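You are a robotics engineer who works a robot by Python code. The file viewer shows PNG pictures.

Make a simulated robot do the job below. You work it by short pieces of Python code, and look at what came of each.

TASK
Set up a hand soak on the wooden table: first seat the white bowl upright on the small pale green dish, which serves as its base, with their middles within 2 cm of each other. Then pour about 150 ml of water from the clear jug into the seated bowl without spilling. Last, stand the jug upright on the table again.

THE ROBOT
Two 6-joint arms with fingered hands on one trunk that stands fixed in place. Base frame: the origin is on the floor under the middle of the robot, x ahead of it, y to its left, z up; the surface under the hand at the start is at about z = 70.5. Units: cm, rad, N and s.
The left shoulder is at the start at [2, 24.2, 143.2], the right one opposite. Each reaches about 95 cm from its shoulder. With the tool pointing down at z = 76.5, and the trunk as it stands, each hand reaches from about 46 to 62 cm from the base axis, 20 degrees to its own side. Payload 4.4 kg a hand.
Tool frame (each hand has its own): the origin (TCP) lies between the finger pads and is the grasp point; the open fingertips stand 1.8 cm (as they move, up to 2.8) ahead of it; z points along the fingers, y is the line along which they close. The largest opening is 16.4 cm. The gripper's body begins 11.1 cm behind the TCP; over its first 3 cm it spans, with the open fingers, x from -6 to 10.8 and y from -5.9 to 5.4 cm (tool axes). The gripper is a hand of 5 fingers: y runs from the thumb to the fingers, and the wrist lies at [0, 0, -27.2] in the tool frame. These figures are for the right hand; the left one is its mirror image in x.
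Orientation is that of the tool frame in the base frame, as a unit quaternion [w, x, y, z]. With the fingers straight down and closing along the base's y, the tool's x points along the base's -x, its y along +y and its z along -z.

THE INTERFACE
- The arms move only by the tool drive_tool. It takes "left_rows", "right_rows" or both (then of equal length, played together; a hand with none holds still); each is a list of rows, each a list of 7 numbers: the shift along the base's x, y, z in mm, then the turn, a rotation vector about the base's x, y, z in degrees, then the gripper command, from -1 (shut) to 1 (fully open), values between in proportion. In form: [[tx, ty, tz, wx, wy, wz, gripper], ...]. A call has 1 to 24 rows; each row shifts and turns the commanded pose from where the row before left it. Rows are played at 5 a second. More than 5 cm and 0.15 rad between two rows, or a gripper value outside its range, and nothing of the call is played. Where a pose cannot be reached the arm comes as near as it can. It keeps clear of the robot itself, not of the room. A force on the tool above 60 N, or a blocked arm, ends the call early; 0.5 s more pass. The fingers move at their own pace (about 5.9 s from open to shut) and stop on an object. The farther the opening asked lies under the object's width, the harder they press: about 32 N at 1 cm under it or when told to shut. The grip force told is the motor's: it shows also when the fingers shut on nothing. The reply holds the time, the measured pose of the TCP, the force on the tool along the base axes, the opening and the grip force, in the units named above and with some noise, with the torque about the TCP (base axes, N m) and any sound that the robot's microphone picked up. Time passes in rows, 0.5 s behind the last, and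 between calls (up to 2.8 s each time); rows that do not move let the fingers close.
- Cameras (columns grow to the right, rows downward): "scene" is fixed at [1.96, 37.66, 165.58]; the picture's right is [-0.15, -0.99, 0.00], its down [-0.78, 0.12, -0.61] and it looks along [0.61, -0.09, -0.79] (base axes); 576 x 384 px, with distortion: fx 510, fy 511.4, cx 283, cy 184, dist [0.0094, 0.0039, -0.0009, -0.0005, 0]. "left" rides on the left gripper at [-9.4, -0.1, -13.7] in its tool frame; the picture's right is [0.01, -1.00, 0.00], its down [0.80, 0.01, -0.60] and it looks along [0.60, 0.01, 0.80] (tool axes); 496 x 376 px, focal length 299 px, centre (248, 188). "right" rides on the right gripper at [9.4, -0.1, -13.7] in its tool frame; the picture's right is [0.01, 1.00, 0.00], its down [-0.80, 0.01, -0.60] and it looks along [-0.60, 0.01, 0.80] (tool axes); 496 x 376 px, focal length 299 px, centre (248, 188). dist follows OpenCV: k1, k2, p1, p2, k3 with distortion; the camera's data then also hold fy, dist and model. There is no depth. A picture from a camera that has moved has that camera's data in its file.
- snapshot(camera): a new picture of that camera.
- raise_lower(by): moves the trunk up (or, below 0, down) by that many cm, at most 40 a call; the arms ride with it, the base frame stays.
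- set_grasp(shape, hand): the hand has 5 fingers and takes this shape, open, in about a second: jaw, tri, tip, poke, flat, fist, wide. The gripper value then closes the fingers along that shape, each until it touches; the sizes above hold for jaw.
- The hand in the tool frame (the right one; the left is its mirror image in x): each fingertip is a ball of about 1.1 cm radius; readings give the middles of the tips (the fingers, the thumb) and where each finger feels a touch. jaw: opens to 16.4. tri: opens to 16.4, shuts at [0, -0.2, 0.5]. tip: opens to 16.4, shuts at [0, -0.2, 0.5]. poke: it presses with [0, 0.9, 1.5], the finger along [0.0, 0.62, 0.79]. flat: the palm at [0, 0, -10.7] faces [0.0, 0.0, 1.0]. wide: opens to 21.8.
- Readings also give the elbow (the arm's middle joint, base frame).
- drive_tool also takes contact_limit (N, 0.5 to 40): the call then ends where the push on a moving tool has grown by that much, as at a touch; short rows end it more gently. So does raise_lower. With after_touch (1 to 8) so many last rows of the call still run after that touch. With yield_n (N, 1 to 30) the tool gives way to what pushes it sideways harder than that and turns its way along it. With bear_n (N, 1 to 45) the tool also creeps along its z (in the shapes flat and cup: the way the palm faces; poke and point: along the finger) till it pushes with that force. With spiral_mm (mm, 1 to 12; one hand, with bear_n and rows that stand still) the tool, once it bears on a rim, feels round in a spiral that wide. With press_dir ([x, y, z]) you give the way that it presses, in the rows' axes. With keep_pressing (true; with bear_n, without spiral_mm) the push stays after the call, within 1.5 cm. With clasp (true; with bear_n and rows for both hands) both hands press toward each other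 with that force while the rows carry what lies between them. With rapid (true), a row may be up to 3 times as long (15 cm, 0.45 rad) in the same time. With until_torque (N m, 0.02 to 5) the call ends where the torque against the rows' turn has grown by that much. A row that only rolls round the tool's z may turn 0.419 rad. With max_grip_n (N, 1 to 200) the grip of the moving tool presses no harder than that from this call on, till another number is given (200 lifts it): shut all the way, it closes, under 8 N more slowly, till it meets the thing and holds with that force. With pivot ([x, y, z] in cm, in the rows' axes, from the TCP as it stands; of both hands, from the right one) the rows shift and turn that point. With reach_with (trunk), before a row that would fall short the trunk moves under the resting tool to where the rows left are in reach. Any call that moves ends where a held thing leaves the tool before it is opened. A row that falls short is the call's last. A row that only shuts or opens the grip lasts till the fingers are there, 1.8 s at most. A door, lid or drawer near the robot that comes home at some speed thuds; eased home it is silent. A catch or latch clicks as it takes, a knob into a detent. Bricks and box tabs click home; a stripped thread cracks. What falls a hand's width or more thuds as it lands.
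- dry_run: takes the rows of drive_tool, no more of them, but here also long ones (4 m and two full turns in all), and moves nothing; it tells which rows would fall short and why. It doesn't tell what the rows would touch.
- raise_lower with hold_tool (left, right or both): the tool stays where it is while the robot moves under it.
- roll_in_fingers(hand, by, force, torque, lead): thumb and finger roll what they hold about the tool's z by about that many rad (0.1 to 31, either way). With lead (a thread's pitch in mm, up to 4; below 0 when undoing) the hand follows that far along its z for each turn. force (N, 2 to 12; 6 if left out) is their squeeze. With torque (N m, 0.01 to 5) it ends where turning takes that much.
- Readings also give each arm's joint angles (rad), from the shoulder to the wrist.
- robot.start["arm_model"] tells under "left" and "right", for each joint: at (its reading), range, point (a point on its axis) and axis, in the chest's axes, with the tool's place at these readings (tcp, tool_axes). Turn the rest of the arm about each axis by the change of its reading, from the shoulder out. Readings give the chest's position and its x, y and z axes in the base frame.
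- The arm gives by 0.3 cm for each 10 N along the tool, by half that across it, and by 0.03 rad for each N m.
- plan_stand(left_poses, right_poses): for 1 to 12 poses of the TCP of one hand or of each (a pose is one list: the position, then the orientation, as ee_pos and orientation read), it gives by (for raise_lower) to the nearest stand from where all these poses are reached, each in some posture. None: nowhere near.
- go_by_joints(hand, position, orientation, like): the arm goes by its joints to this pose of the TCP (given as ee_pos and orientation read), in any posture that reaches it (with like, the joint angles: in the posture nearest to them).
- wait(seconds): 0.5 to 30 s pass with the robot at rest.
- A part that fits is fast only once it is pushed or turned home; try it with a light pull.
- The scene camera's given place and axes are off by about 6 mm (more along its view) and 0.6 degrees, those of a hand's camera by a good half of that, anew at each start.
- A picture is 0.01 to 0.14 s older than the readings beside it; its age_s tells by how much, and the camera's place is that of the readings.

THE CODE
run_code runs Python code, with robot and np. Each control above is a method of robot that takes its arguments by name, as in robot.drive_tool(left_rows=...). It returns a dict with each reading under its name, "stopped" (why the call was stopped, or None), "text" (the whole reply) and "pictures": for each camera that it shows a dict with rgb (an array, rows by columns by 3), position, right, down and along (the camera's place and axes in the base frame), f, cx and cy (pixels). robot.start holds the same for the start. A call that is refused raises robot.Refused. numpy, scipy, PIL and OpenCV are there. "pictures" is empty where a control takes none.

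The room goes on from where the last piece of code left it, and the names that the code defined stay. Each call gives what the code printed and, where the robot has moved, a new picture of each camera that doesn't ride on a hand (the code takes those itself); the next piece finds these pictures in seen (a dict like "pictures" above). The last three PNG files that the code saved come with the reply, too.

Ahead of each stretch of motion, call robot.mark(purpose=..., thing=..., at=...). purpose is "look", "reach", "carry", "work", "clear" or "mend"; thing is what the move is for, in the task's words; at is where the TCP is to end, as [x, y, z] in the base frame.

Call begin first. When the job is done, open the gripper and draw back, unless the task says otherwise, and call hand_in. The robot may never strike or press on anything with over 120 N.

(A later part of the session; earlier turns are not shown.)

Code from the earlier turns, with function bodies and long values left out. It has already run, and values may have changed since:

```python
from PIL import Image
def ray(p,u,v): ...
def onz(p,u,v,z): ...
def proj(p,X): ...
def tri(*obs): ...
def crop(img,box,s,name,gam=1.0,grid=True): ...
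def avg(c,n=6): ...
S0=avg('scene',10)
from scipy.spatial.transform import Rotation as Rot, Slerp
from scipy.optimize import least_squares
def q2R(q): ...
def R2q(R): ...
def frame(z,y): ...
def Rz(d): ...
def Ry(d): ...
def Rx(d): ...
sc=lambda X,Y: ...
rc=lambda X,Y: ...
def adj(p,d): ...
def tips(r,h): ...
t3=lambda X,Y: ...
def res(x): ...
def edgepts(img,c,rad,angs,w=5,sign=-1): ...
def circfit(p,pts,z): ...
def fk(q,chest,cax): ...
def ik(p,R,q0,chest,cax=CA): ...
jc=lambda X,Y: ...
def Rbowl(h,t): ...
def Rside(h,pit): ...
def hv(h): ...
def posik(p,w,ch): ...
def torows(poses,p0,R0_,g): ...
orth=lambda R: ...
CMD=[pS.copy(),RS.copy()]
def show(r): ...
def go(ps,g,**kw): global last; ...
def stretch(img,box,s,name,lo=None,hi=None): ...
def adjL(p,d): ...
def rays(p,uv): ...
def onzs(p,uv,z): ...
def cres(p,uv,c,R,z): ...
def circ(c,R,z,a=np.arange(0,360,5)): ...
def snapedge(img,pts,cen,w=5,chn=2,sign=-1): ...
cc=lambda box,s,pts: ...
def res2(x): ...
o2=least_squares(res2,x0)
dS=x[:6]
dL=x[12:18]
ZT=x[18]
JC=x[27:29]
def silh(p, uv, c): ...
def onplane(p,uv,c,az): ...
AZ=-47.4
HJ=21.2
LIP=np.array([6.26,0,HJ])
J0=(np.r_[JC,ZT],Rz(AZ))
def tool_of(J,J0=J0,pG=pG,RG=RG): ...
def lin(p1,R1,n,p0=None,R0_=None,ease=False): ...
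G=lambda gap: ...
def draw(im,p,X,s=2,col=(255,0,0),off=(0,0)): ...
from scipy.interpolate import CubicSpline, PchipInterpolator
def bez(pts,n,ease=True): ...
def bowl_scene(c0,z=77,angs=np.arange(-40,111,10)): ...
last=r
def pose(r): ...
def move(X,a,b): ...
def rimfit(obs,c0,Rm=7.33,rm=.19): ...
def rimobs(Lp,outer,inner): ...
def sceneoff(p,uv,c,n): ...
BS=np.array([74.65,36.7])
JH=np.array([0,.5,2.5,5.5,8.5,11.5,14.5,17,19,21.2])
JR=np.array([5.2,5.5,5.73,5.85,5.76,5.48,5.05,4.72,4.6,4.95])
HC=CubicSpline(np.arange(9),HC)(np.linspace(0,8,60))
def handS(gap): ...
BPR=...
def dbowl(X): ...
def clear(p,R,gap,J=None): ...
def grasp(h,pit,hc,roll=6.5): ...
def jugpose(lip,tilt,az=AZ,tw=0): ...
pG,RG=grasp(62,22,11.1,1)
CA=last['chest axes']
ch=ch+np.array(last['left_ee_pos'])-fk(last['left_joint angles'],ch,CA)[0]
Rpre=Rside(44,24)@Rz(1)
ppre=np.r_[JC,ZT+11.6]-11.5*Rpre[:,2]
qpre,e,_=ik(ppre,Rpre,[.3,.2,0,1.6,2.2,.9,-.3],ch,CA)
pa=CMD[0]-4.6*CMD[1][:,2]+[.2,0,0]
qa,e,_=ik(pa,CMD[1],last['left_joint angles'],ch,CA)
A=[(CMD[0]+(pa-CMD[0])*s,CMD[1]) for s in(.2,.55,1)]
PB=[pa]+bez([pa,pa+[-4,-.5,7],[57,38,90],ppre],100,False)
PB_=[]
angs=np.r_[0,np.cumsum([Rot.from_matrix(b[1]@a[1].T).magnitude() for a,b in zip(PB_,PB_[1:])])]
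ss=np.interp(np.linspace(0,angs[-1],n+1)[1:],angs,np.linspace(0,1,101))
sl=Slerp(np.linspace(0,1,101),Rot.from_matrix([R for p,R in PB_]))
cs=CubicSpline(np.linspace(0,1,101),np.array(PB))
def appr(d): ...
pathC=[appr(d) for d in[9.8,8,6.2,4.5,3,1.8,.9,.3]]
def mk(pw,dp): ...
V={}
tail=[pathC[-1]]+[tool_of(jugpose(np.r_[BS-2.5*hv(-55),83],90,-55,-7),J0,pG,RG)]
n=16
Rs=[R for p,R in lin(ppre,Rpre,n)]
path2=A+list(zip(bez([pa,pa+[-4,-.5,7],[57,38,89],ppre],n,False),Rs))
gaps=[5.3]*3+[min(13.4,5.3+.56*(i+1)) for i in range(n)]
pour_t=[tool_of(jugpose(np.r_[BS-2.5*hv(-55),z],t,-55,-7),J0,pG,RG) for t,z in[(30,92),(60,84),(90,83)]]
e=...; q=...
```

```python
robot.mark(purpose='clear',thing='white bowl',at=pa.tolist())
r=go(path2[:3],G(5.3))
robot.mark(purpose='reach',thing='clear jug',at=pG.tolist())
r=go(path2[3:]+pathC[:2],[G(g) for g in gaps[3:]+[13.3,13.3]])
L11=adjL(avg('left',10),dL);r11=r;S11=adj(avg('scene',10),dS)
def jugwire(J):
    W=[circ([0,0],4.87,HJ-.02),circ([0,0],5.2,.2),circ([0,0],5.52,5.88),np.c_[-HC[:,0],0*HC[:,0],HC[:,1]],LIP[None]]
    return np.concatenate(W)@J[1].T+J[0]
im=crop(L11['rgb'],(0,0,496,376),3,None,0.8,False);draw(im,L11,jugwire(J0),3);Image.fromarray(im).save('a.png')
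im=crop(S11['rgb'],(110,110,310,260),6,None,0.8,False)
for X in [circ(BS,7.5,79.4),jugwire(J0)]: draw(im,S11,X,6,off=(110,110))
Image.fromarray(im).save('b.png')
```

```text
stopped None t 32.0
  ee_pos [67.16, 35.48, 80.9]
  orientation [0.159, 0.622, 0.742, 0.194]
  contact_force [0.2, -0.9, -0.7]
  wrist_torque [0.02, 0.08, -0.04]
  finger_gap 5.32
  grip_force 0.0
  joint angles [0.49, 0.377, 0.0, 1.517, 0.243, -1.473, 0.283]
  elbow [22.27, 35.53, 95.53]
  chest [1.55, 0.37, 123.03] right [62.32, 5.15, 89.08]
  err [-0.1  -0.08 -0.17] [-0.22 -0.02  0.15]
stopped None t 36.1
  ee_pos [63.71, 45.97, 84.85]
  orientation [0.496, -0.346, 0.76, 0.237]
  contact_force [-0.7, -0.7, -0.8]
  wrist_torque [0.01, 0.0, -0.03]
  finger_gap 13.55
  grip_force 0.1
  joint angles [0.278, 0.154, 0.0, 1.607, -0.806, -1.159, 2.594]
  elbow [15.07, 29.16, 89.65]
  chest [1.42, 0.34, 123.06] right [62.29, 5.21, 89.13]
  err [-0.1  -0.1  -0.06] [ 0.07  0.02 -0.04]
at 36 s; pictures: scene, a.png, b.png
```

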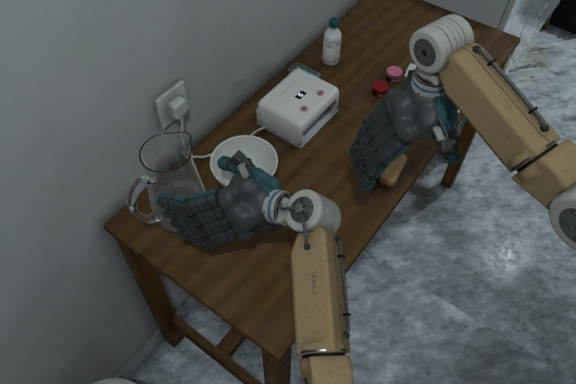

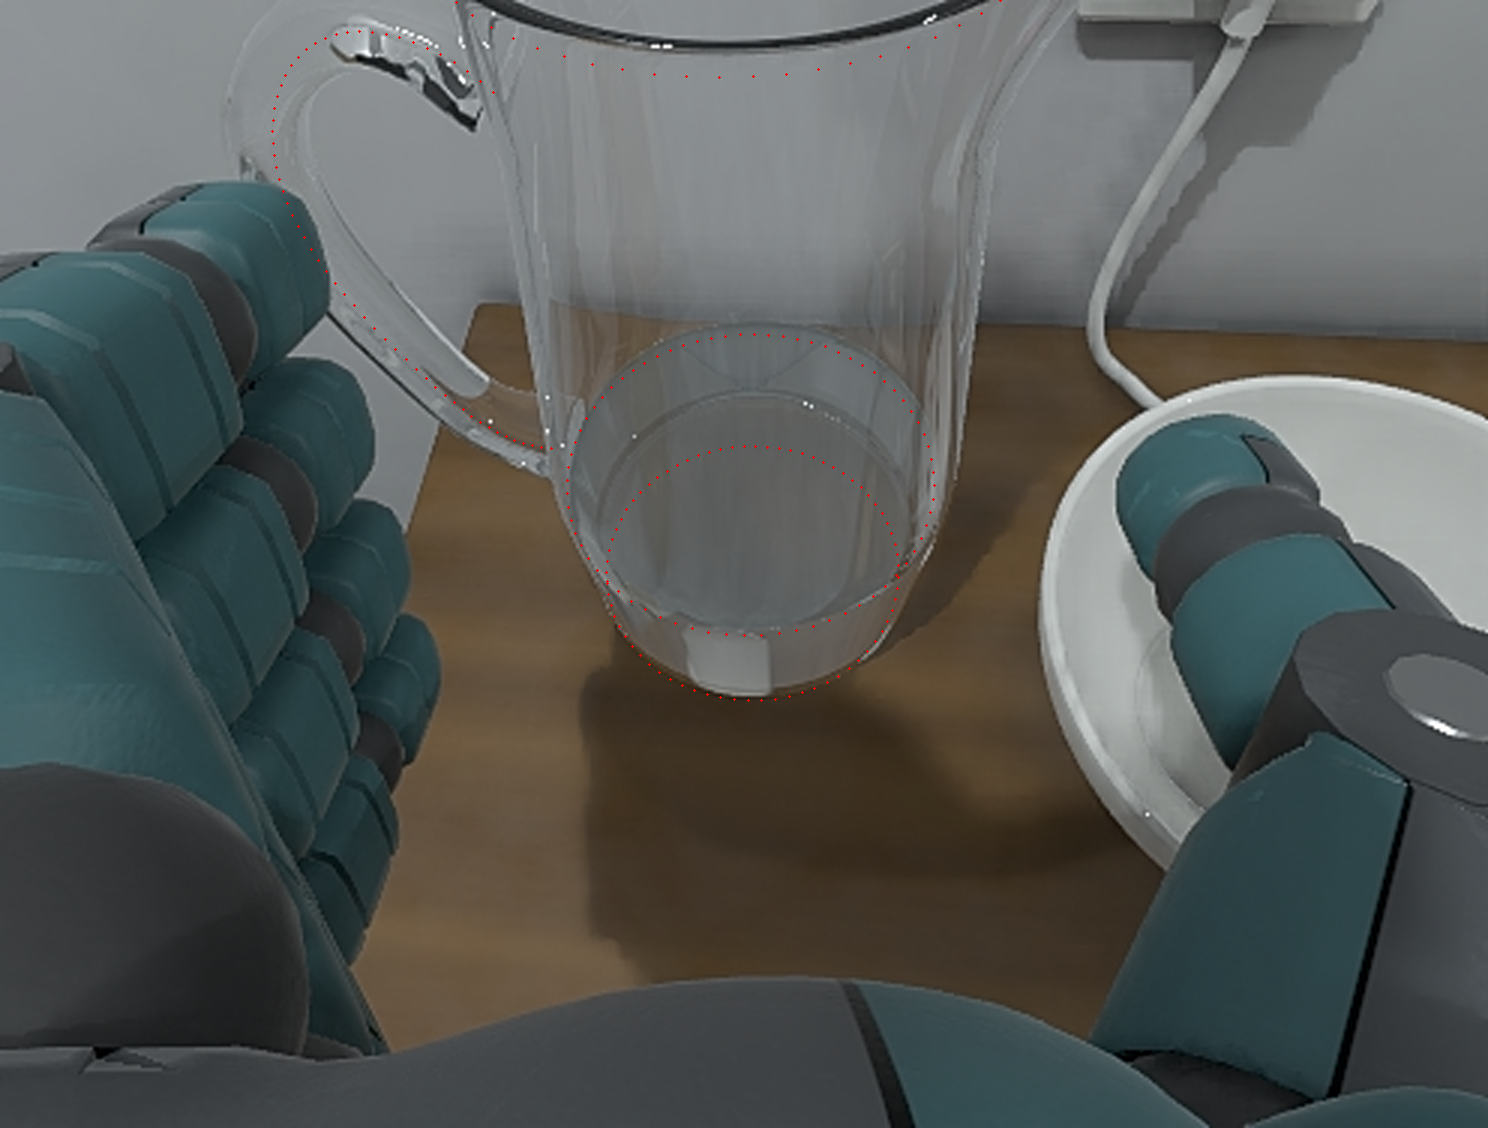

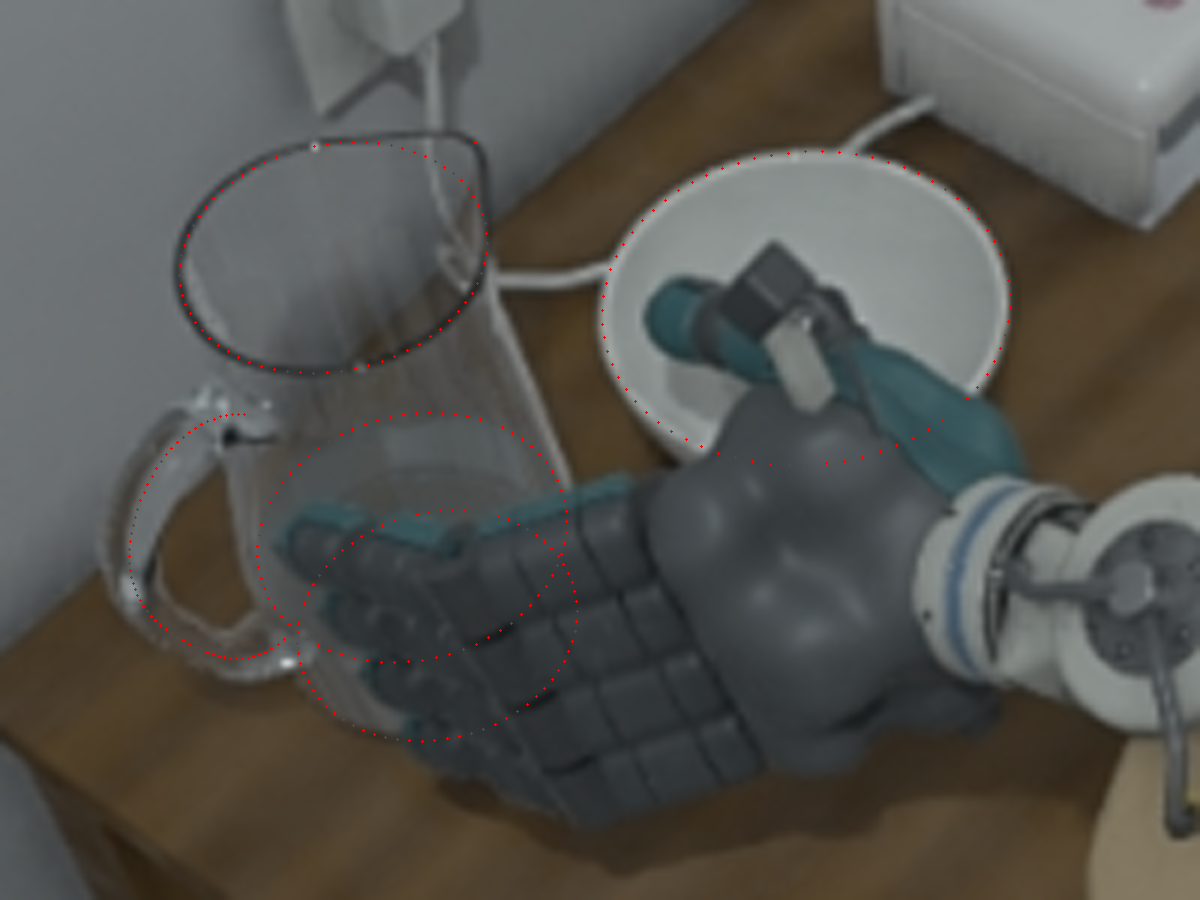

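```python
L11raw=avg('left',10)
jr11=cc((0,0),3,[(500,5),(560,27),(640,42),(720,46),(800,42),(880,29),(960,8)])
jw11=cc((0,0),3,[(750,324),(680,337),(620,375),(580,430),(568,490),(590,565),(650,617),(750,637),(840,615),(905,567),(935,480),(915,405),(860,353),(800,329)])
jb11=cc((0,0),3,[(625,640),(665,675),(710,693),(755,697),(810,686),(860,661)])
bp11=snapedge(L11['rgb'],cc((0,0),3,[(1470,414),(1400,387),(1300,375),(1210,386),(1110,437),(1062,497),(1040,580)]),np.array([440,200]),3)
bs11=snapedge(S11['rgb'],proj(S11,circ(BS,7.5,79.4,np.arange(-110,60,12))),proj(S11,np.r_[BS,79.4])[0],3)
def res3(x):
    r=list(res2(x[:42]));S=adj(S0,x[:6]);Lc=adj(adjL(L11raw,x[12:18]),x[42:48]);j=x[27:29];zt=x[18]
    r+=list(x[42:48]/.05)
    for p,uv,c,R,z,sg in [(Lc,jr11,j,x[29],x[30],1.5),(Lc,jw11,j,x[31],x[32],1.5),(Lc,jb11,j,x[33],zt+.2,1.5),(Lc,bp11,x[48:50],x[21],x[50],2),(S,bs11,x[48:50],x[21],x[50],1)]:
        r+=list(cres(p,uv,c,R,z)/sg)
    X=onz(Lc,*cc((0,0),3,(478,303)),zt);r+=list((proj(S,X)[0]-cc((95,70),7,(58,1090)))/1)
    return np.array(r)
o3=least_squares(res3,np.r_[o2.x,np.zeros(6),BS,79.4]);x=o3.x;print(o3.cost,len(o3.fun),np.abs(o3.fun).max());sd=np.sqrt(np.diag(np.linalg.inv(o3.jac.T@o3.jac)))
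for n,a,b in [('S',0,6),('R',6,12),('L',12,18),('zt',18,19),('bowl',19,23),('dish',23,27),('jug',27,34),('bb',34,36),('seated',48,51)]: print(n,x[a:b],sd[a:b])
Lc=adjL(L11raw,x[12:18]);jc3=x[27:29]
print(silh(Lc,cc((0,0),3,[(470,50),(490,150),(512,260),(530,360),(553,490),(585,580),(997,140),(988,230),(978,330),(966,430),(945,520),(912,600)]),jc3))
print('inner edge of handle',onplane(Lc,cc((0,0),3,[(470,125),(420,88),(360,68),(320,90),(305,140),(325,200),(380,275),(440,340),(490,380)]),jc3,132.6)[0])
stretch(L11['rgb'],(60,0,370,250),4,'a.png');
```

```text
39.05925355375541 268 2.8025955093766184
S [-0.14  0.46 -0.05  0.14  0.37  0.43] [0.26 0.3  0.28 0.15 0.16 0.15]
R [-0.25  0.06  0.31  0.16  0.04 -0.37] [0.18 0.19 0.18 0.18 0.19 0.17]
L [-0.23  0.19  0.7  -0.24  0.43 -0.1 ] [0.12 0.1  0.15 0.14 0.15 0.16]
zt [70.66] [0.19]
bowl [49.85 31.33  7.49 77.31] [0.12 0.09 0.04 0.2 ]
dish [74.35 36.67  4.02 73.47] [0.26 0.11 0.04 0.29]
jug [68.32 51.55  4.84 91.77  5.5  76.56  5.13] [0.15 0.13 0.04 0.15 0.04 0.2  0.1 ]
bb [ 3.47 71.42] [0.04 0.24]
seated [74.15 36.8  80.06] [0.36 0.12 0.37]
[[ 4.56 19.54]
 [ 4.71 17.8 ]
 [ 4.91 15.45]
 [ 5.19 12.78]
 [ 5.68  8.16]
 [ 5.7   3.18]
 [ 4.73 17.72]
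 [ 4.97 15.9 ]
 [ 5.31 13.42]
 [ 5.69 10.29]
 [ 5.87  6.39]
 [ 5.64  1.18]]
inner edge of handle [[ 5.46 16.87]
 [ 6.23 17.59]
 [ 7.3  17.93]
 [ 8.31 17.44]
 [ 9.15 16.31]
 [ 9.37 14.83]
 [ 8.92 12.73]
 [ 8.11 10.61]
 [ 7.16  9.17]]
at 36 s; pictures: a.png
```

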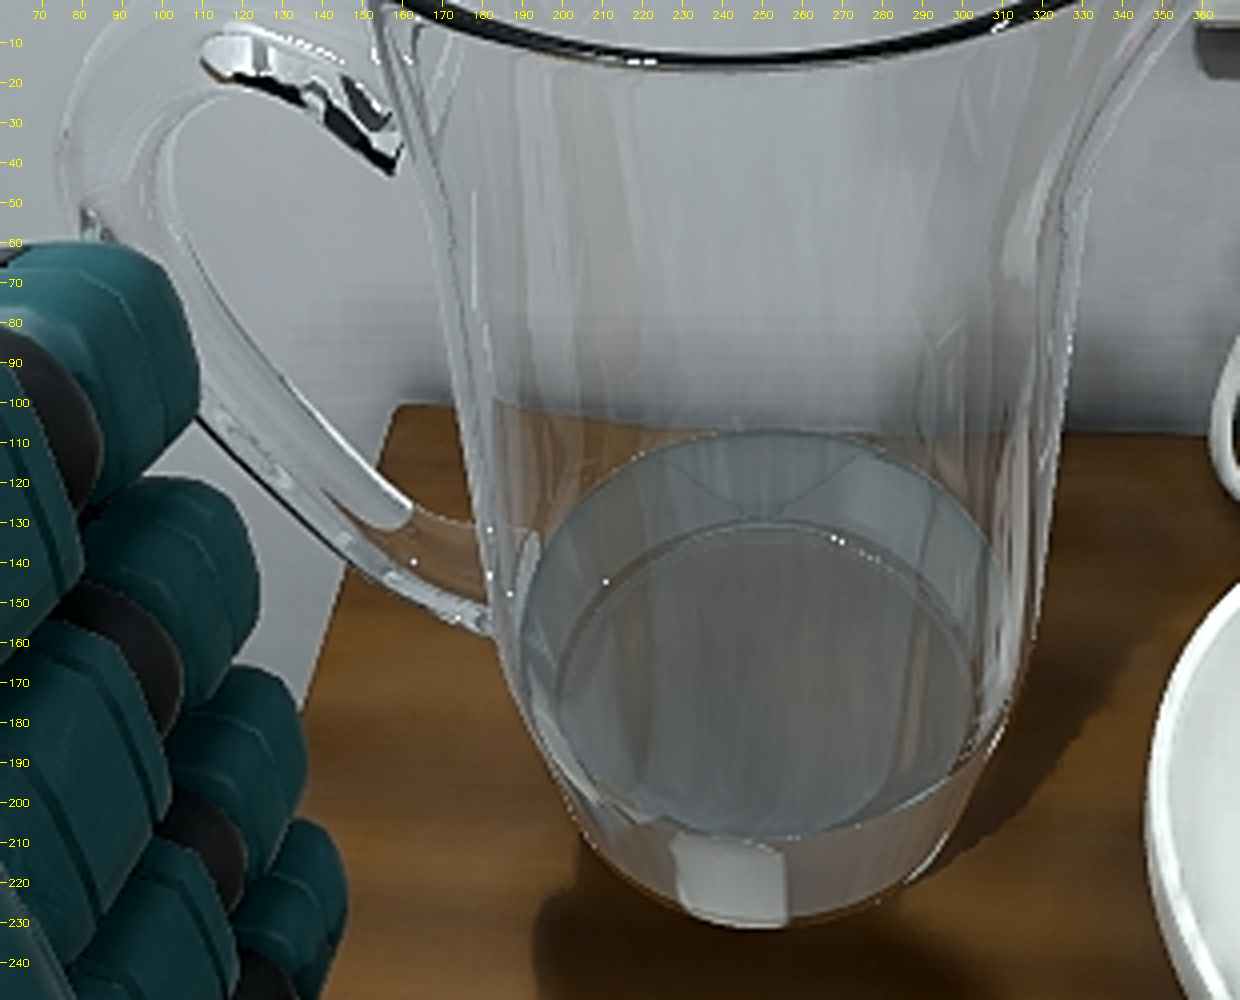

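```python
xm=.3*o2.x+.7*o3.x[:42];dS=xm[:6];dR=xm[6:12];dL=xm[12:18];ZT=70.55;JC=np.array([68.42,51.55]);BS=np.array([74.45,36.72]);ZB=79.7;HJ=21.15;LIP=np.array([6.25,0,HJ])
BPR[:,1]+=ZB-79.45
J0=(np.r_[JC,ZT],Rz(AZ));pG,RG=grasp(62,23.5,11.1,1)
def appr(d):
    s=np.clip((11.5-d)/9.7,0,1);s=s*s*(3-2*s)*.4+.6*s;R=Rside(44+18*s,23.5)@Rz(1)
    return np.r_[JC,ZT+11.1+.3*(d-.3)/11.2]-d*R[:,2]+[.1,.1,.05],R
pathC=[appr(d) for d in[7,5.8,4.5,3.2,2,1,.3]]
for p,R in pathC: print(p,clear(p,R,13.4))
print(ik(*pathC[-1],last['left_joint angles'],ch,CA)[:2])
robot.mark(purpose='reach',thing='clear jug',at=pG.tolist())
r=go(pathC,G(13.2),contact_limit=3)
L12=adjL(avg('left',10),dL);r12=r;S12=adj(avg('scene',10),dS)
im=crop(L12['rgb'],(0,0,496,376),2,None,0.8,False);draw(im,L12,jugwire(J0),2);Image.fromarray(im).save('a.png')
im=crop(S12['rgb'],(110,110,310,260),6,None,0.8,False)
for X in [circ(BS,7.5,ZB),jugwire(J0)]: draw(im,S12,X,6,off=(110,110))
Image.fromarray(im).save('b.png')
```

```text
[64.59 46.58 84.67] [2.8  2.8  3.43 8.86 7.89]
[65.46 47.3  84.16] [2.32 2.17 2.84 8.35 6.85]
[66.31 48.16 83.61] [1.94 1.63 2.21 7.8  6.12]
[67.05 49.11 83.05] [1.54 1.22 1.87 7.25 5.85]
[67.65 50.03 82.54] [1.19 0.84 1.77 6.74 6.02]
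[68.09 50.84 82.12] [1.01 0.49 1.67 6.31 6.59]
[68.39 51.41 81.82] [0.93 0.19 1.47 6.01 7.06]
(array([ 0.52,  0.23,  0.  ,  1.14, -0.86, -1.2 ,  2.89]), np.float64(5.90222736273535e-10))
stopped None t 39.7
  ee_pos [68.32, 51.35, 81.63]
  orientation [0.465, -0.426, 0.72, 0.287]
  contact_force [0.2, -0.4, 0.0]
  wrist_torque [0.01, 0.01, 0.03]
  finger_gap 13.29
  grip_force 0.1
  joint angles [0.525, 0.225, 0.0, 1.133, -0.874, -1.203, 2.901]
  elbow [23.24, 30.29, 94.42]
  chest [1.55, 0.43, 123.1] right [62.34, 5.21, 89.11]
  err [-0.07 -0.06 -0.19] [-0.14  0.15  0.27]
at 40 s; pictures: scene, a.png, b.png
```

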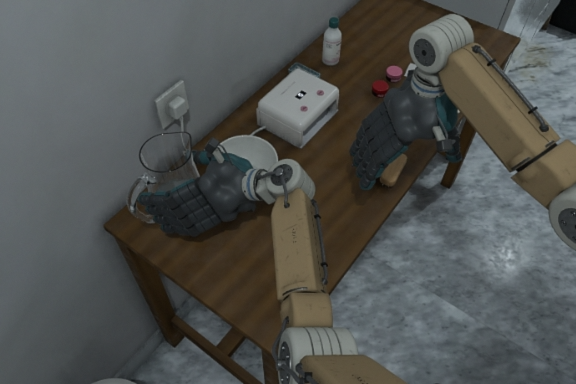

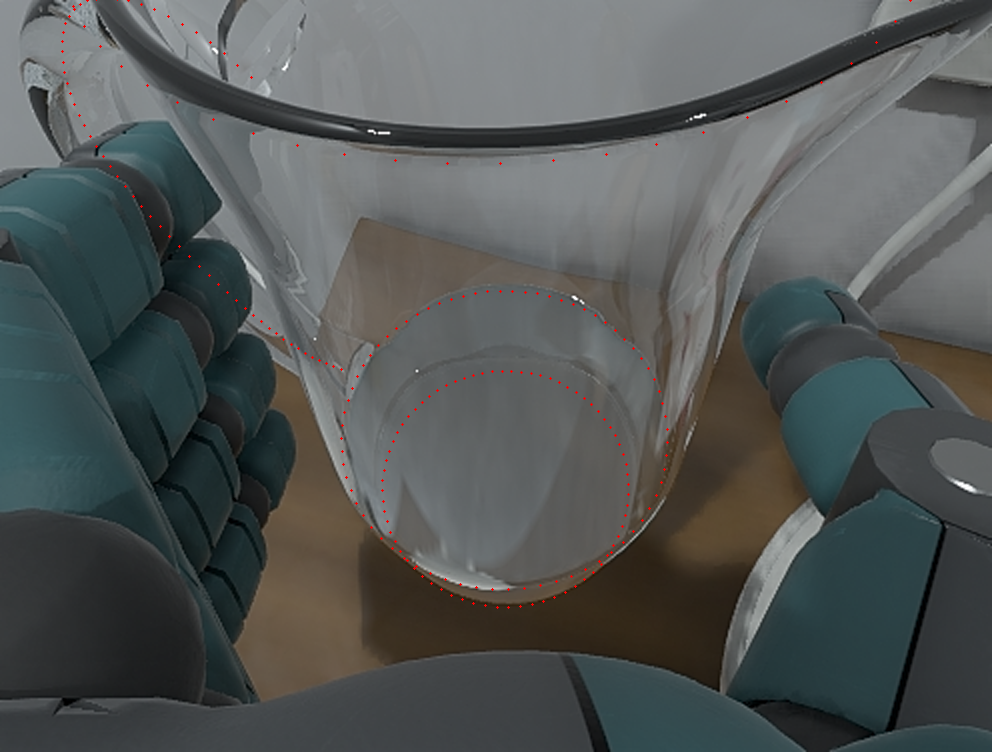

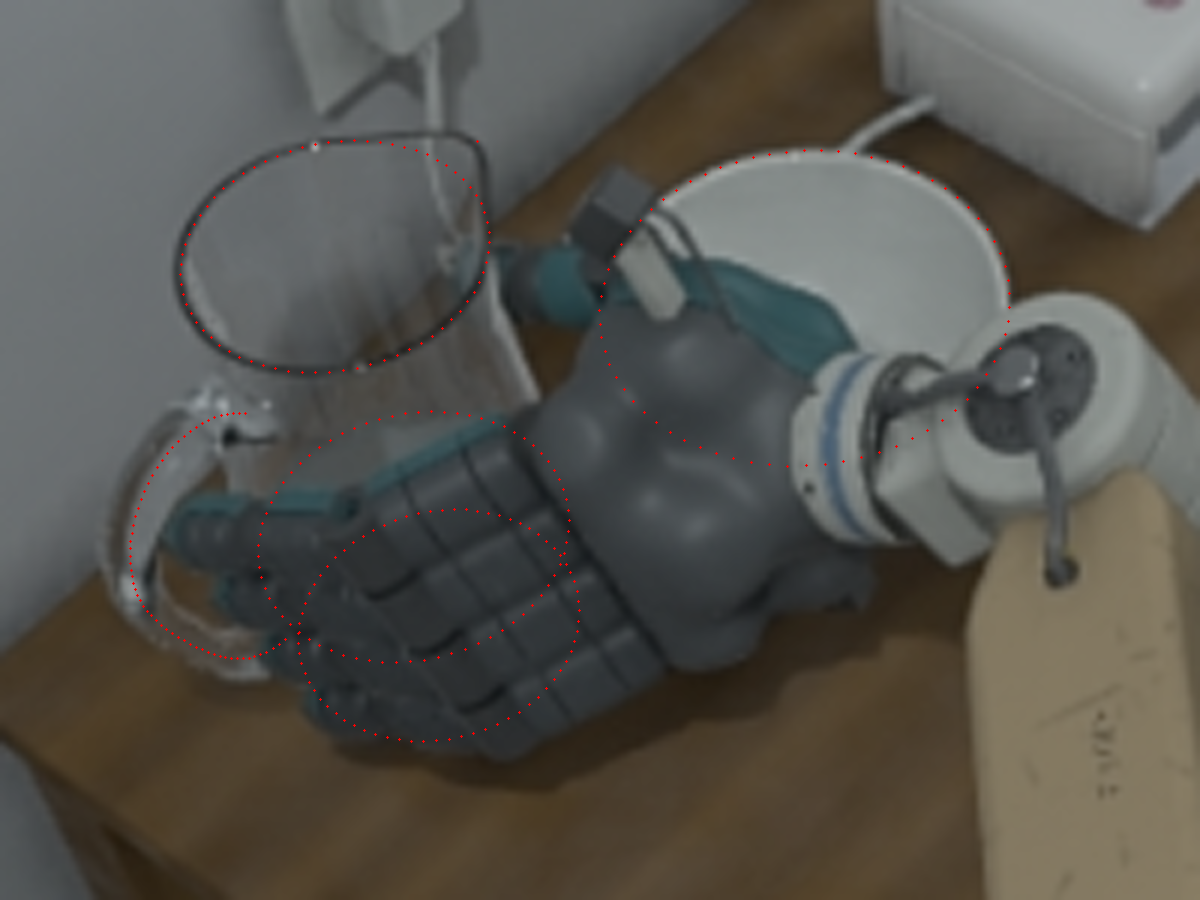

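```python
print(robot.snapshot(camera='scene')['text'][:300])
r=go([tuple(CMD)],-1);print(r['left_fingertips'])
L13=adjL(avg('left',10),dL);r13=r;S13=adj(avg('scene',10),dS)
im=crop(L13['rgb'],(0,0,496,376),2,None,0.8,False);draw(im,L13,jugwire(J0),2);Image.fromarray(im).save('a.png')
im=crop(S13['rgb'],(110,110,310,260),6,None,0.8,False)
for X in [circ(BS,7.5,ZB),jugwire(J0)]: draw(im,S13,X,6,off=(110,110))
Image.fromarray(im).save('b.png')
```

```text
taken
stopped None t 42.9
  ee_pos [68.36, 51.35, 81.61]
  orientation [0.464, -0.424, 0.722, 0.289]
  contact_force [1.1, 0.9, 0.0]
  wrist_torque [0.1, 0.2, 0.02]
  finger_gap 10.18
  grip_force 31.6
  joint angles [0.527, 0.225, 0.0, 1.129, -0.876, -1.204, 2.896]
  elbow [23.45, 30.19, 94.38]
  chest [1.59, 0.44, 123.1] right [62.36, 5.25, 89.14]
  left_mean force [-0.22, 0.64, 0.06]
  left_touch [None, None, [1.47, 5.58, 0.81], [4.22, 5.35, 0.87], [0.1, -5.51, 0.47]]
  right_mean force [0.04, -0.1, 0.17]
  err [-0.03 -0.06 -0.21] [0.01 0.5  0.14]
[[-4.3, 6.31, 0.73], [-1.41, 6.32, 0.74], [1.43, 6.31, 0.78], [4.2, 6.22, 0.7], [0.03, -6.5, 0.3]]
at 43 s; pictures: scene, a.png, b.png
```

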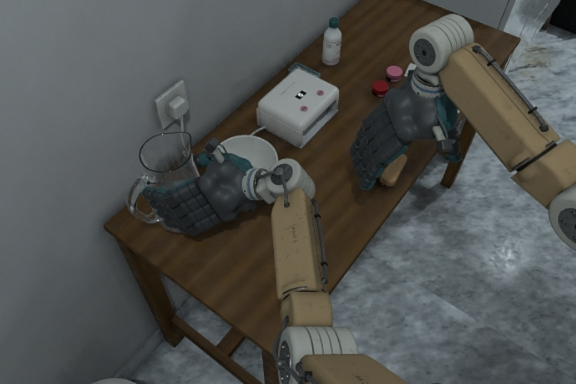

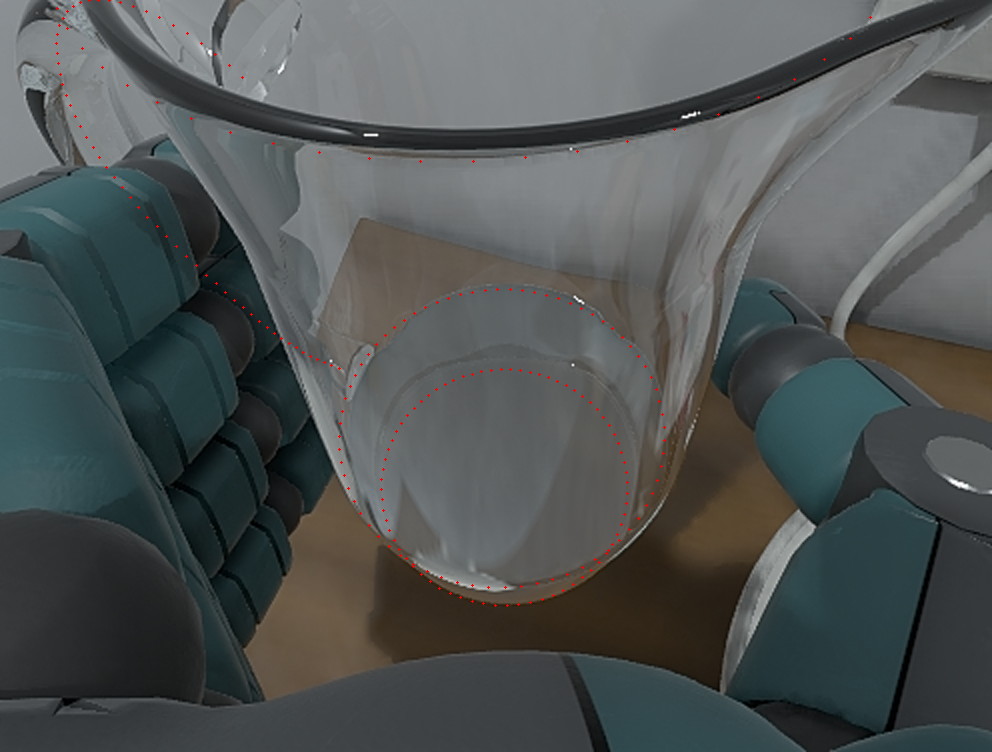

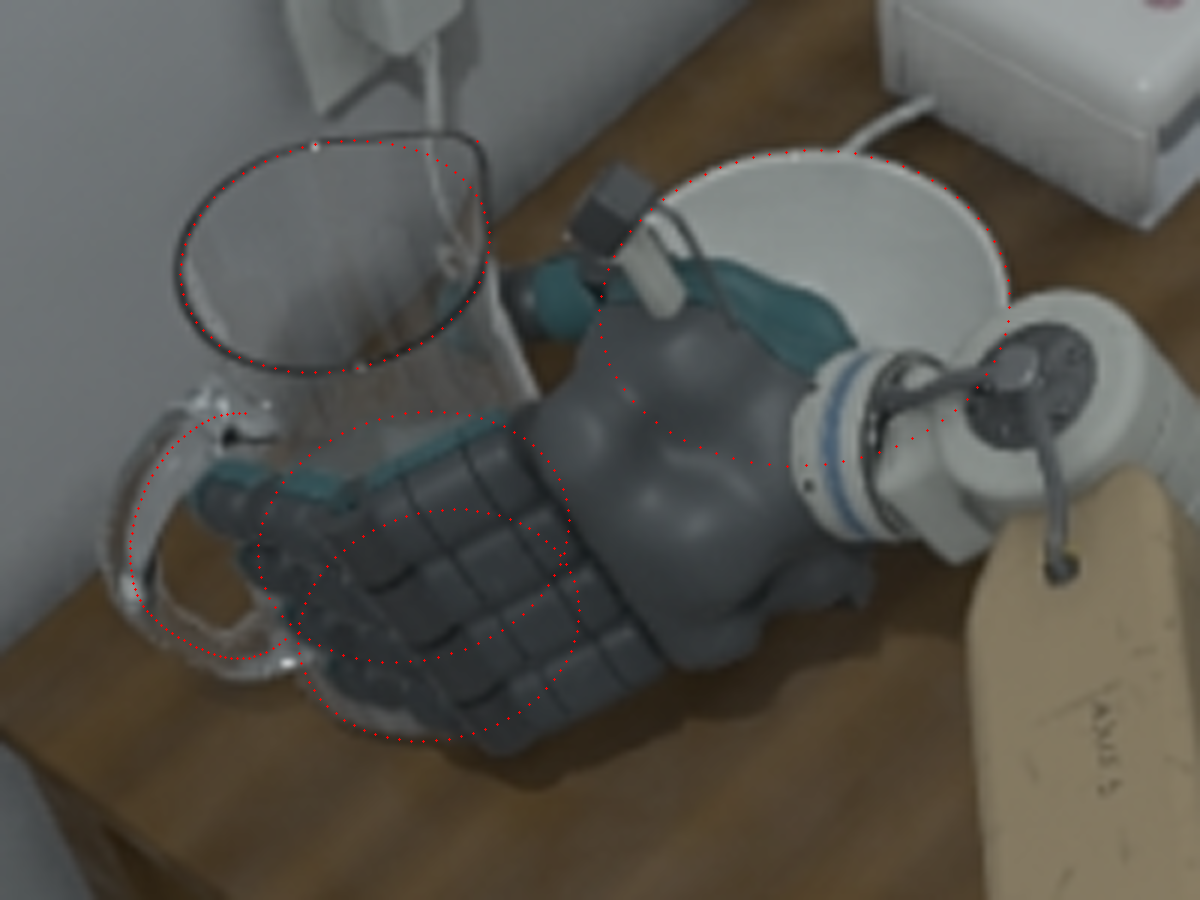

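```python
gx,gy,gz=np.meshgrid(np.arange(-6,6.5,.15),np.arange(-6,6,.15),np.arange(.6+.05,HJ,.1),indexing='ij')
rr=np.hypot(gx,gy);th=np.arctan2(gy,gx)
rin=PchipInterpolator(JH,np.r_[JR[:-1]-.32,4.75])(gz)
sp=1.4*np.clip((gz-17.3)/(HJ-17.3),0,1)**1.3*np.exp(-(th/.4)**2)
VOX=np.stack([gx,gy,gz],-1)[rr<rin+sp];dv=.15*.15*.1
V0=(VOX[:,2]<5.9).sum()*dv;print('V0',V0,'cap',len(VOX)*dv)
hh=np.arange(8,HJ,.1);gen=np.c_[PchipInterpolator(JH,np.r_[JR[:-1]-.32,4.75])(hh)+1.4*np.clip((hh-17.3)/(HJ-17.3),0,1)**1.3,0*hh,hh]
for t in range(56,94,3):
    u=Ry(t)[2];z=VOX@u
    print(t,[round((z<l).sum()*dv) for l in(np.array([6.15,0,HJ])@u,np.array([4.75,0,HJ])@u,(gen@u).max())])
pGm,RGm=pose(r13)
JS=np.concatenate([circ([0,0],np.interp(h,JH,JR),h,np.arange(0,360,15)) for h in np.r_[0,.5,np.arange(1,21.2,.7)]]+[gen+[.3,0,0]])
def pourpose(t,zl,back=2.5,az=-55,tw=-7): return jugpose(np.r_[BS-back*hv(az),zl],t,az,tw)
for t,zl,back in [(45,88.5,4),(55,86,3),(60,85,2.5),(65,84.3,2.5),(70,83.7,2.5),(75,83.2,2.5),(80,83,2.5),(88,83,2.5)]:
    J=pourpose(t,zl,back);p,R=tool_of(J,J0,pGm,RGm);X=JS@J[1].T+J[0]
    print(t,p,clear(p,R,10.3,J)[2:],'jug-bowl',dbowl(X).min().round(1),'table',(X[:,2].min()-ZT).round(1),'wall',((137-X[:,0]-X[:,1]).min()/1.414).round(1))
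robot.mark(purpose='carry',thing='clear jug',at=tool_of(pourpose(55,86,3),J0,pGm,RGm)[0].tolist())
CG=[CMD[0].copy(),CMD[1].copy()]
r=go([(CG[0]+[0,0,z],CG[1]) for z in(.3,1,2,3,3.6)],-1)
L14=adjL(avg('left',6),dL);r14=r;S14=adj(avg('scene',8),dS)
def jugnow(r,ref=None):
    p,R=pose(r);D=R@RGm.T;return p+D@(J0[0]-pGm),D@J0[1]
def look(Lp,Sp,r):
    im=crop(Lp['rgb'],(0,0,496,376),2,None,0.8,False);draw(im,Lp,jugwire(jugnow(r)),2);Image.fromarray(im).save('a.png')
    im=crop(Sp['rgb'],(110,90,330,260),6,None,0.8,False)
    for X in [circ(BS,7.5,ZB),jugwire(jugnow(r))]: draw(im,Sp,X,6,off=(110,90))
    Image.fromarray(im).save('b.png')
look(L14,S14,r)
```

```text
V0 491.26725 cap 1653.3787499999999
56 [1000, 1166, 1012]
59 [902, 1090, 926]
62 [786, 999, 829]
65 [662, 890, 723]
68 [538, 769, 619]
71 [421, 645, 518]
74 [311, 525, 424]
77 [213, 409, 337]
80 [126, 301, 260]
83 [58, 202, 190]
86 [11, 116, 129]
89 [0, 48, 77]
92 [0, 6, 36]
45 [66.05 49.71 85.69] [0.48 8.28 4.95] jug-bowl 4.7 table 3.7 wall 8.1
55 [66.44 49.15 85.23] [0.02 6.85 4.28] jug-bowl 3.7 table 4.2 wall 8.0
60 [66.72 48.76 85.25] [0.04 6.47 4.1 ] jug-bowl 3.3 table 4.8 wall 8.0
65 [66.75 48.7  85.58] [0.52 6.44 4.31] jug-bowl 3.3 table 5.7 wall 8.0
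70 [66.84 48.58 86.  ] [0.92 6.56 4.48] jug-bowl 3.4 table 6.8 wall 7.9
75 [66.98 48.38 86.5 ] [1.27 6.81 4.63] jug-bowl 3.4 table 8.0 wall 7.9
80 [67.17 48.11 87.27] [1.37 7.22 4.67] jug-bowl 3.7 table 9.6 wall 8.0
88 [67.58 47.53 88.76] [1.51 7.11 4.62] jug-bowl 4.5 table 12.3 wall 8.1
stopped None t 44.3
  ee_pos [68.4, 51.3, 85.14]
  orientation [0.465, -0.426, 0.722, 0.284]
  contact_force [0.7, 0.0, -13.3]
  wrist_torque [-0.13, -0.04, 0.04]
  finger_gap 10.17
  grip_force 32.4
  joint angles [0.522, 0.243, 0.0, 1.253, -0.822, -1.274, 2.803]
  elbow [23.42, 31.01, 94.61]
  chest [1.64, 0.45, 123.04] right [62.39, 5.28, 89.14]
  left_touch [None, None, [1.33, 5.53, 0.79], [4.24, 5.49, 0.88], [0.1, -5.52, 0.46]]
  err [ 0.01 -0.11 -0.28] [-0.46  0.11  0.01]
at 44 s; pictures: scene, a.png, b.png
```

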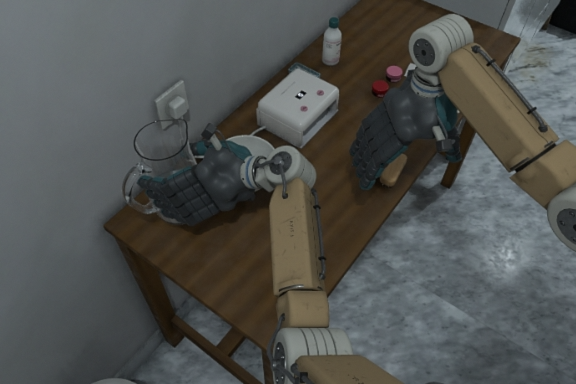

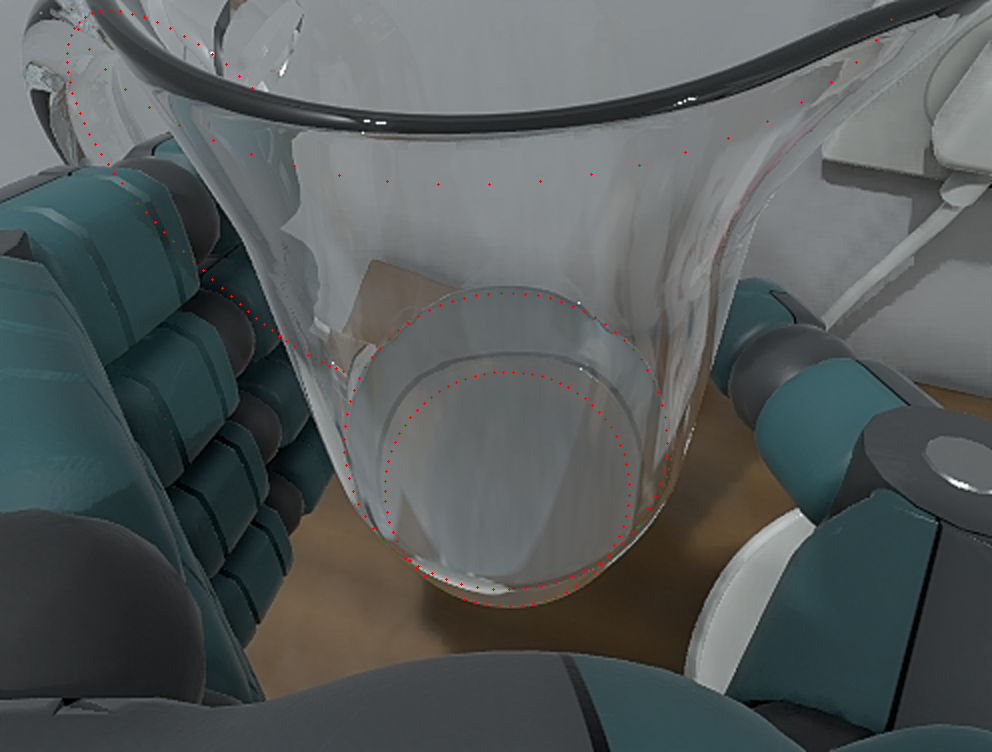

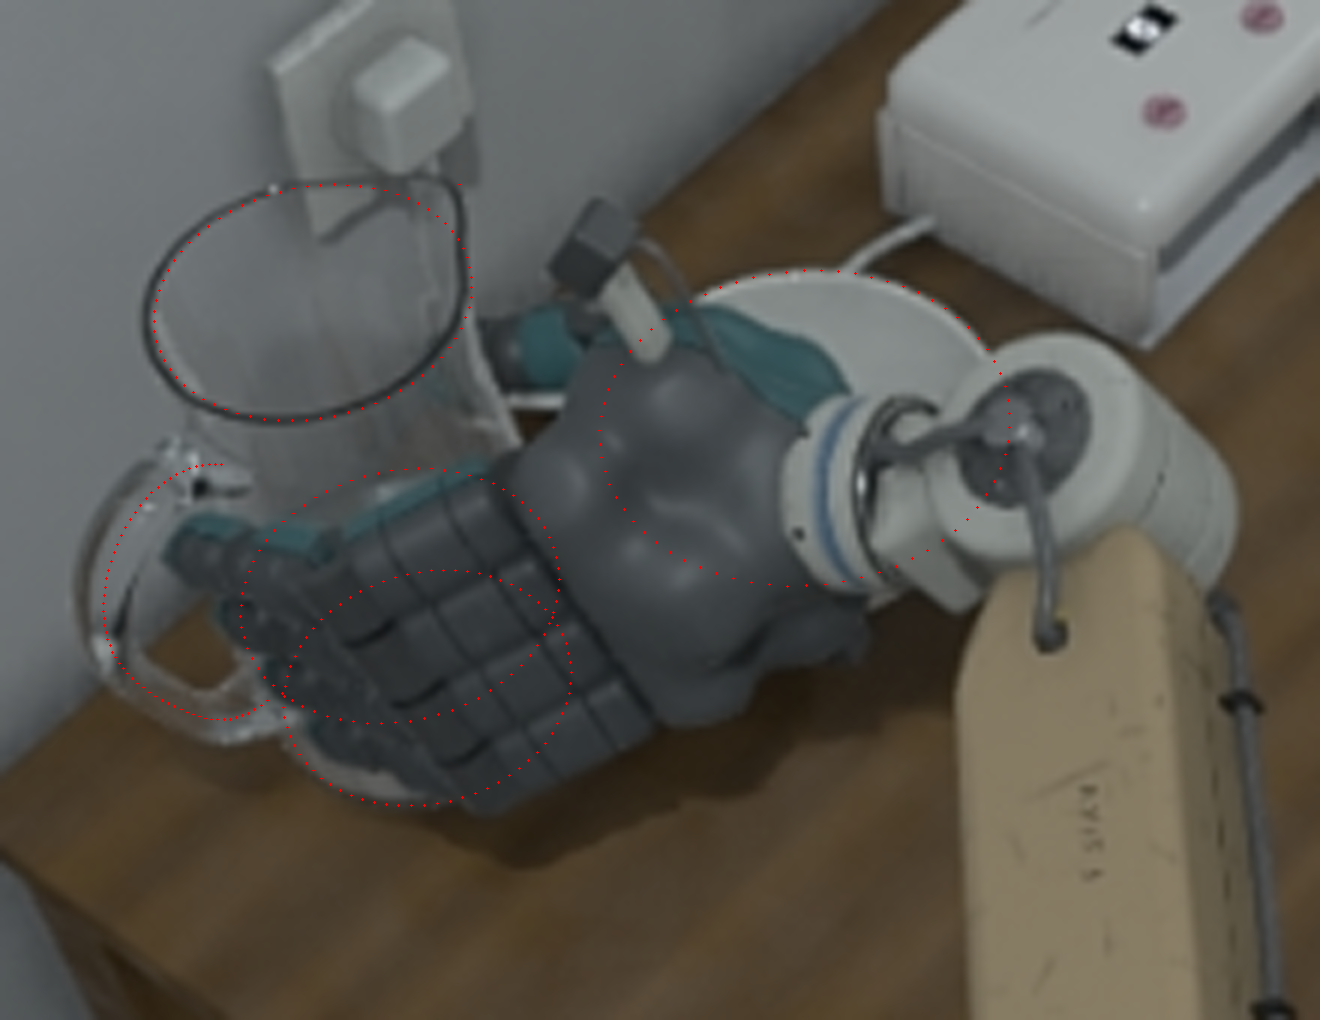

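```python
Hs=handS(10.3)
for az in [-55,-62]:
  for tw in [0,-4,-8]:
    for t,zl,back in [(60,86.3,3),(70,84.2,3),(76,83.3,3)]:
        J=pourpose(t,zl,back,az,tw);p,R=tool_of(J,J0,pGm,RGm);X=JS@J[1].T+J[0];k=np.argmin(dbowl(p+Hs[:,:3]@R.T)-Hs[:,3])
        print(az,tw,t,p,clear(p,R,10.3,J)[2:],Hs[k],'jug-bowl',dbowl(X).min().round(1),'wall',((137-X[:,0]-X[:,1]).min()/1.414).round(1))
```

```text
-55 0 60 [65.81 48.75 86.58] [0.45 7.23 3.73] [ 0.   -7.14 -5.2   1.45] jug-bowl 4.6 wall 8.7
-55 0 70 [65.94 48.56 86.52] [1.22 5.81 5.02] [ 0.   -7.14 -5.2   1.45] jug-bowl 4.0 wall 8.6
-55 0 76 [66.11 48.31 86.82] [0.75 4.76 5.74] [ -4.5  -4.3 -12.5   1.7] jug-bowl 3.8 wall 8.6
-55 -4 60 [66.16 48.99 86.57] [0.61 7.82 3.91] [ 0.   -7.14 -5.2   1.45] jug-bowl 4.6 wall 8.3
-55 -4 70 [66.29 48.81 86.52] [1.31 7.09 4.8 ] [ 0.   -7.14 -5.2   1.45] jug-bowl 4.0 wall 8.2
-55 -4 76 [66.47 48.56 86.82] [1.27 6.36 5.25] [ -4.5  -4.3 -12.5   1.7] jug-bowl 3.8 wall 8.2
-55 -8 60 [66.52 49.23 86.55] [0.79 7.76 4.23] [ 0.   -7.14 -5.2   1.45] jug-bowl 4.6 wall 7.8
-55 -8 70 [66.65 49.04 86.49] [1.4  7.05 4.73] [ 0.   -7.14 -5.2   1.45] jug-bowl 4.0 wall 7.7
-55 -8 76 [66.82 48.8  86.79] [1.79 7.05 4.97] [ -4.5  -4.3 -12.5   1.7] jug-bowl 3.8 wall 7.7
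-62 0 60 [67.34 49.71 86.58] [0.45 7.23 6.38] [ 0.   -7.14 -5.2   1.45] jug-bowl 4.6 wall 6.0
-62 0 70 [67.45 49.51 86.52] [1.22 5.81 7.57] [ 0.   -7.14 -5.2   1.45] jug-bowl 4.0 wall 5.8
-62 0 76 [67.59 49.24 86.82] [0.75 4.76 8.22] [ -4.5  -4.3 -12.5   1.7] jug-bowl 3.8 wall 5.8
-62 -4 60 [67.72 49.91 86.57] [0.61 7.82 6.63] [ 0.   -7.14 -5.2   1.45] jug-bowl 4.6 wall 5.5
-62 -4 70 [67.82 49.71 86.52] [1.31 7.09 7.49] [ 0.   -7.14 -5.2   1.45] jug-bowl 4.0 wall 5.4
-62 -4 76 [67.97 49.44 86.82] [1.27 6.36 7.9 ] [ -4.5  -4.3 -12.5   1.7] jug-bowl 3.8 wall 5.4
-62 -8 60 [68.1  50.1  86.55] [0.79 7.76 7.07] [ 0.   -7.14 -5.2   1.45] jug-bowl 4.6 wall 5.1
-62 -8 70 [68.21 49.9  86.49] [1.4  7.05 7.43] [ 0.   -7.14 -5.2   1.45] jug-bowl 4.0 wall 5.0
-62 -8 76 [68.35 49.64 86.79] [1.79 7.05 7.67] [ -4.5  -4.3 -12.5   1.7] jug-bowl 3.8 wall 5.0
at 44 s; pictures: none, as the robot has not moved
```

```python
ZL=PchipInterpolator([55,60,65,70,73,76,80,86],[88.6,87.2,85.9,84.7,84.1,83.6,83.3,83.2])
OFF=np.array([.03,.1,.28])
def PP(t):
    p,R=tool_of(pourpose(t,float(ZL(t)),2.7,-56,-6),J0,pGm,RGm);return p+OFF,R
p60,R60=PP(60);pL,RL=CMD[0].copy(),CMD[1].copy()
sl=Slerp([0,1],Rot.from_matrix([RL,R60]))
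def tiltpose(s):
    p=pL+(p60-pL)*s;p[2]=pL[2]+(p60[2]-pL[2])*(1-(1-s)**3)+.5*np.sin(np.pi*s);return p,sl(s).as_matrix()
n=16;ps=[tiltpose(s) for s in(1-np.cos(np.pi*np.arange(1,n+1)/n))/2]
mn=9
for p,R in ps:
    D=R@RGm.T;J=(p-OFF+D@(J0[0]-pGm),D@J0[1]);X=JS@J[1].T+J[0];c=clear(p-OFF,R,10.3,J)[2:];mn=min(mn,c.min(),dbowl(X).min())
    print(p,c,dbowl(X).min().round(1),(X[:,2].min()-ZT).round(1))
dr=robot.dry_run(left_rows=torows(ps+[PP(70),PP(82)],*CMD,-1))['text'];print(dr)
def state(r):
    J=jugnow(r);return 'tilt %.2f'%np.degrees(np.arccos(J[1][2,2])),'lip',J[0]+J[1]@LIP
if mn>1 and dr.startswith('every'):
    r=go(ps,-1);W0=[]
    for i in range(3):
        r=robot.wait(seconds=2);W0.append(r['left_mean force']);print(r['left_mean force'],r['right_mean force'],r['left_wrist_torque'],r['t'])
    last=r;print(state(r))
    L15=adjL(avg('left',6),dL);r15=r;S15=adj(avg('scene',10),dS);look(L15,S15,r)
```

```text
[68.38 51.38 85.5 ] [4.66 9.45 7.51] 2.7 3.6
[68.33 51.32 85.73] [4.67 9.85 7.28] 2.8 3.7
[68.25 51.21 86.09] [ 4.66 10.49  6.91] 3.0 3.8
[68.15 51.07 86.52] [ 4.58 11.32  6.42] 3.3 4.0
[68.03 50.89 86.97] [ 4.34 12.28  5.85] 3.7 4.2
[67.89 50.7  87.39] [ 4.01 12.93  5.24] 4.1 4.5
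[67.73 50.48 87.72] [ 3.58 12.57  4.64] 4.6 4.7
[67.57 50.25 87.95] [ 3.06 12.04  4.08] 5.0 5.0
[67.41 50.03 88.07] [ 2.51 11.44  3.61] 5.2 5.3
[67.26 49.81 88.09] [ 2.   10.8   3.32] 5.4 5.6
[67.12 49.61 88.04] [ 1.59 10.2   3.23] 5.4 5.9
[66.99 49.44 87.96] [1.25 9.66 3.31] 5.4 6.2
[66.89 49.3  87.87] [1.06 9.24 3.5 ] 5.3 6.5
[66.82 49.19 87.8 ] [0.97 8.93 3.7 ] 5.2 6.8
[66.77 49.12 87.76] [0.96 8.75 3.84] 5.2 6.9
[66.75 49.1  87.74] [0.97 8.69 3.9 ] 5.1 7.0
every row is in reach
left fingertips at the last pose, as now bent (base frame): [[69.6, 46.4, 95.1], [67.2, 47.9, 94.5], [64.9, 49.3, 94.0], [62.4, 50.8, 93.4], [69.1, 48.7, 81.7]]
at 44 s; pictures: scene
```

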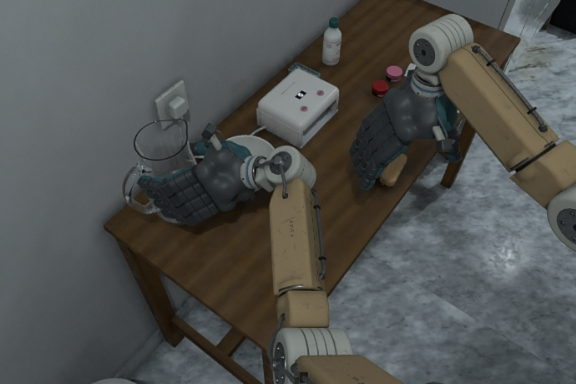

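```python
ZL=PchipInterpolator([55,60,65,70,73,76,80,86],[89,87.6,86.2,84.85,84.15,83.6,83.3,83.2])
p60,R60=PP(60)
ps=[tiltpose(s) for s in(1-np.cos(np.pi*np.arange(1,n+1)/n))/2]
robot.mark(purpose='work',thing='clear jug: pour water into the white bowl',at=PP(75)[0].tolist())
r=go(ps,-1);W0=[]
if not r['stopped']:
    for i in range(3):
        r=robot.wait(seconds=2);W0.append(r['left_mean force']);print(r['left_mean force'],r['right_mean force'],r['left_wrist_torque'],r['t'])
last=r;print(state(r))
L15=adjL(avg('left',6),dL);r15=r;S15=adj(avg('scene',10),dS);look(L15,S15,r)
```

```text
stopped None t 48.3
  ee_pos [66.71, 49.06, 87.98]
  orientation [0.352, -0.018, 0.711, 0.608]
  contact_force [0.1, 0.5, -13.0]
  wrist_torque [-0.4, -0.14, 0.02]
  finger_gap 10.12
  grip_force 32.2
  joint angles [0.438, 0.12, 0.0, 1.171, -1.429, -1.15, 2.128]
  elbow [20.26, 27.11, 92.35]
  chest [1.61, 0.41, 123.04] right [62.36, 5.27, 89.12]
  left_touch [None, None, [1.43, 5.27, 0.8], [4.2, 5.19, 0.88], [0.14, -5.65, 0.39]]
  err [-0.04 -0.04 -0.16] [-0.11 -0.27  0.18]
[0.05, 0.1, -12.93] [0.25, 0.11, -0.17] [-0.31, -0.18, 0.01] 50.3
[0.04, -0.09, -13.04] [0.05, -0.14, -0.17] [-0.38, -0.16, 0.03] 52.3
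[0.0, 0.04, -12.77] [0.0, 0.15, 0.21] [-0.38, -0.11, -0.01] 54.3
('tilt 59.76', 'lip', array([72.96, 39.04, 87.77]))
at 54 s; pictures: scene, a.png, b.png
```

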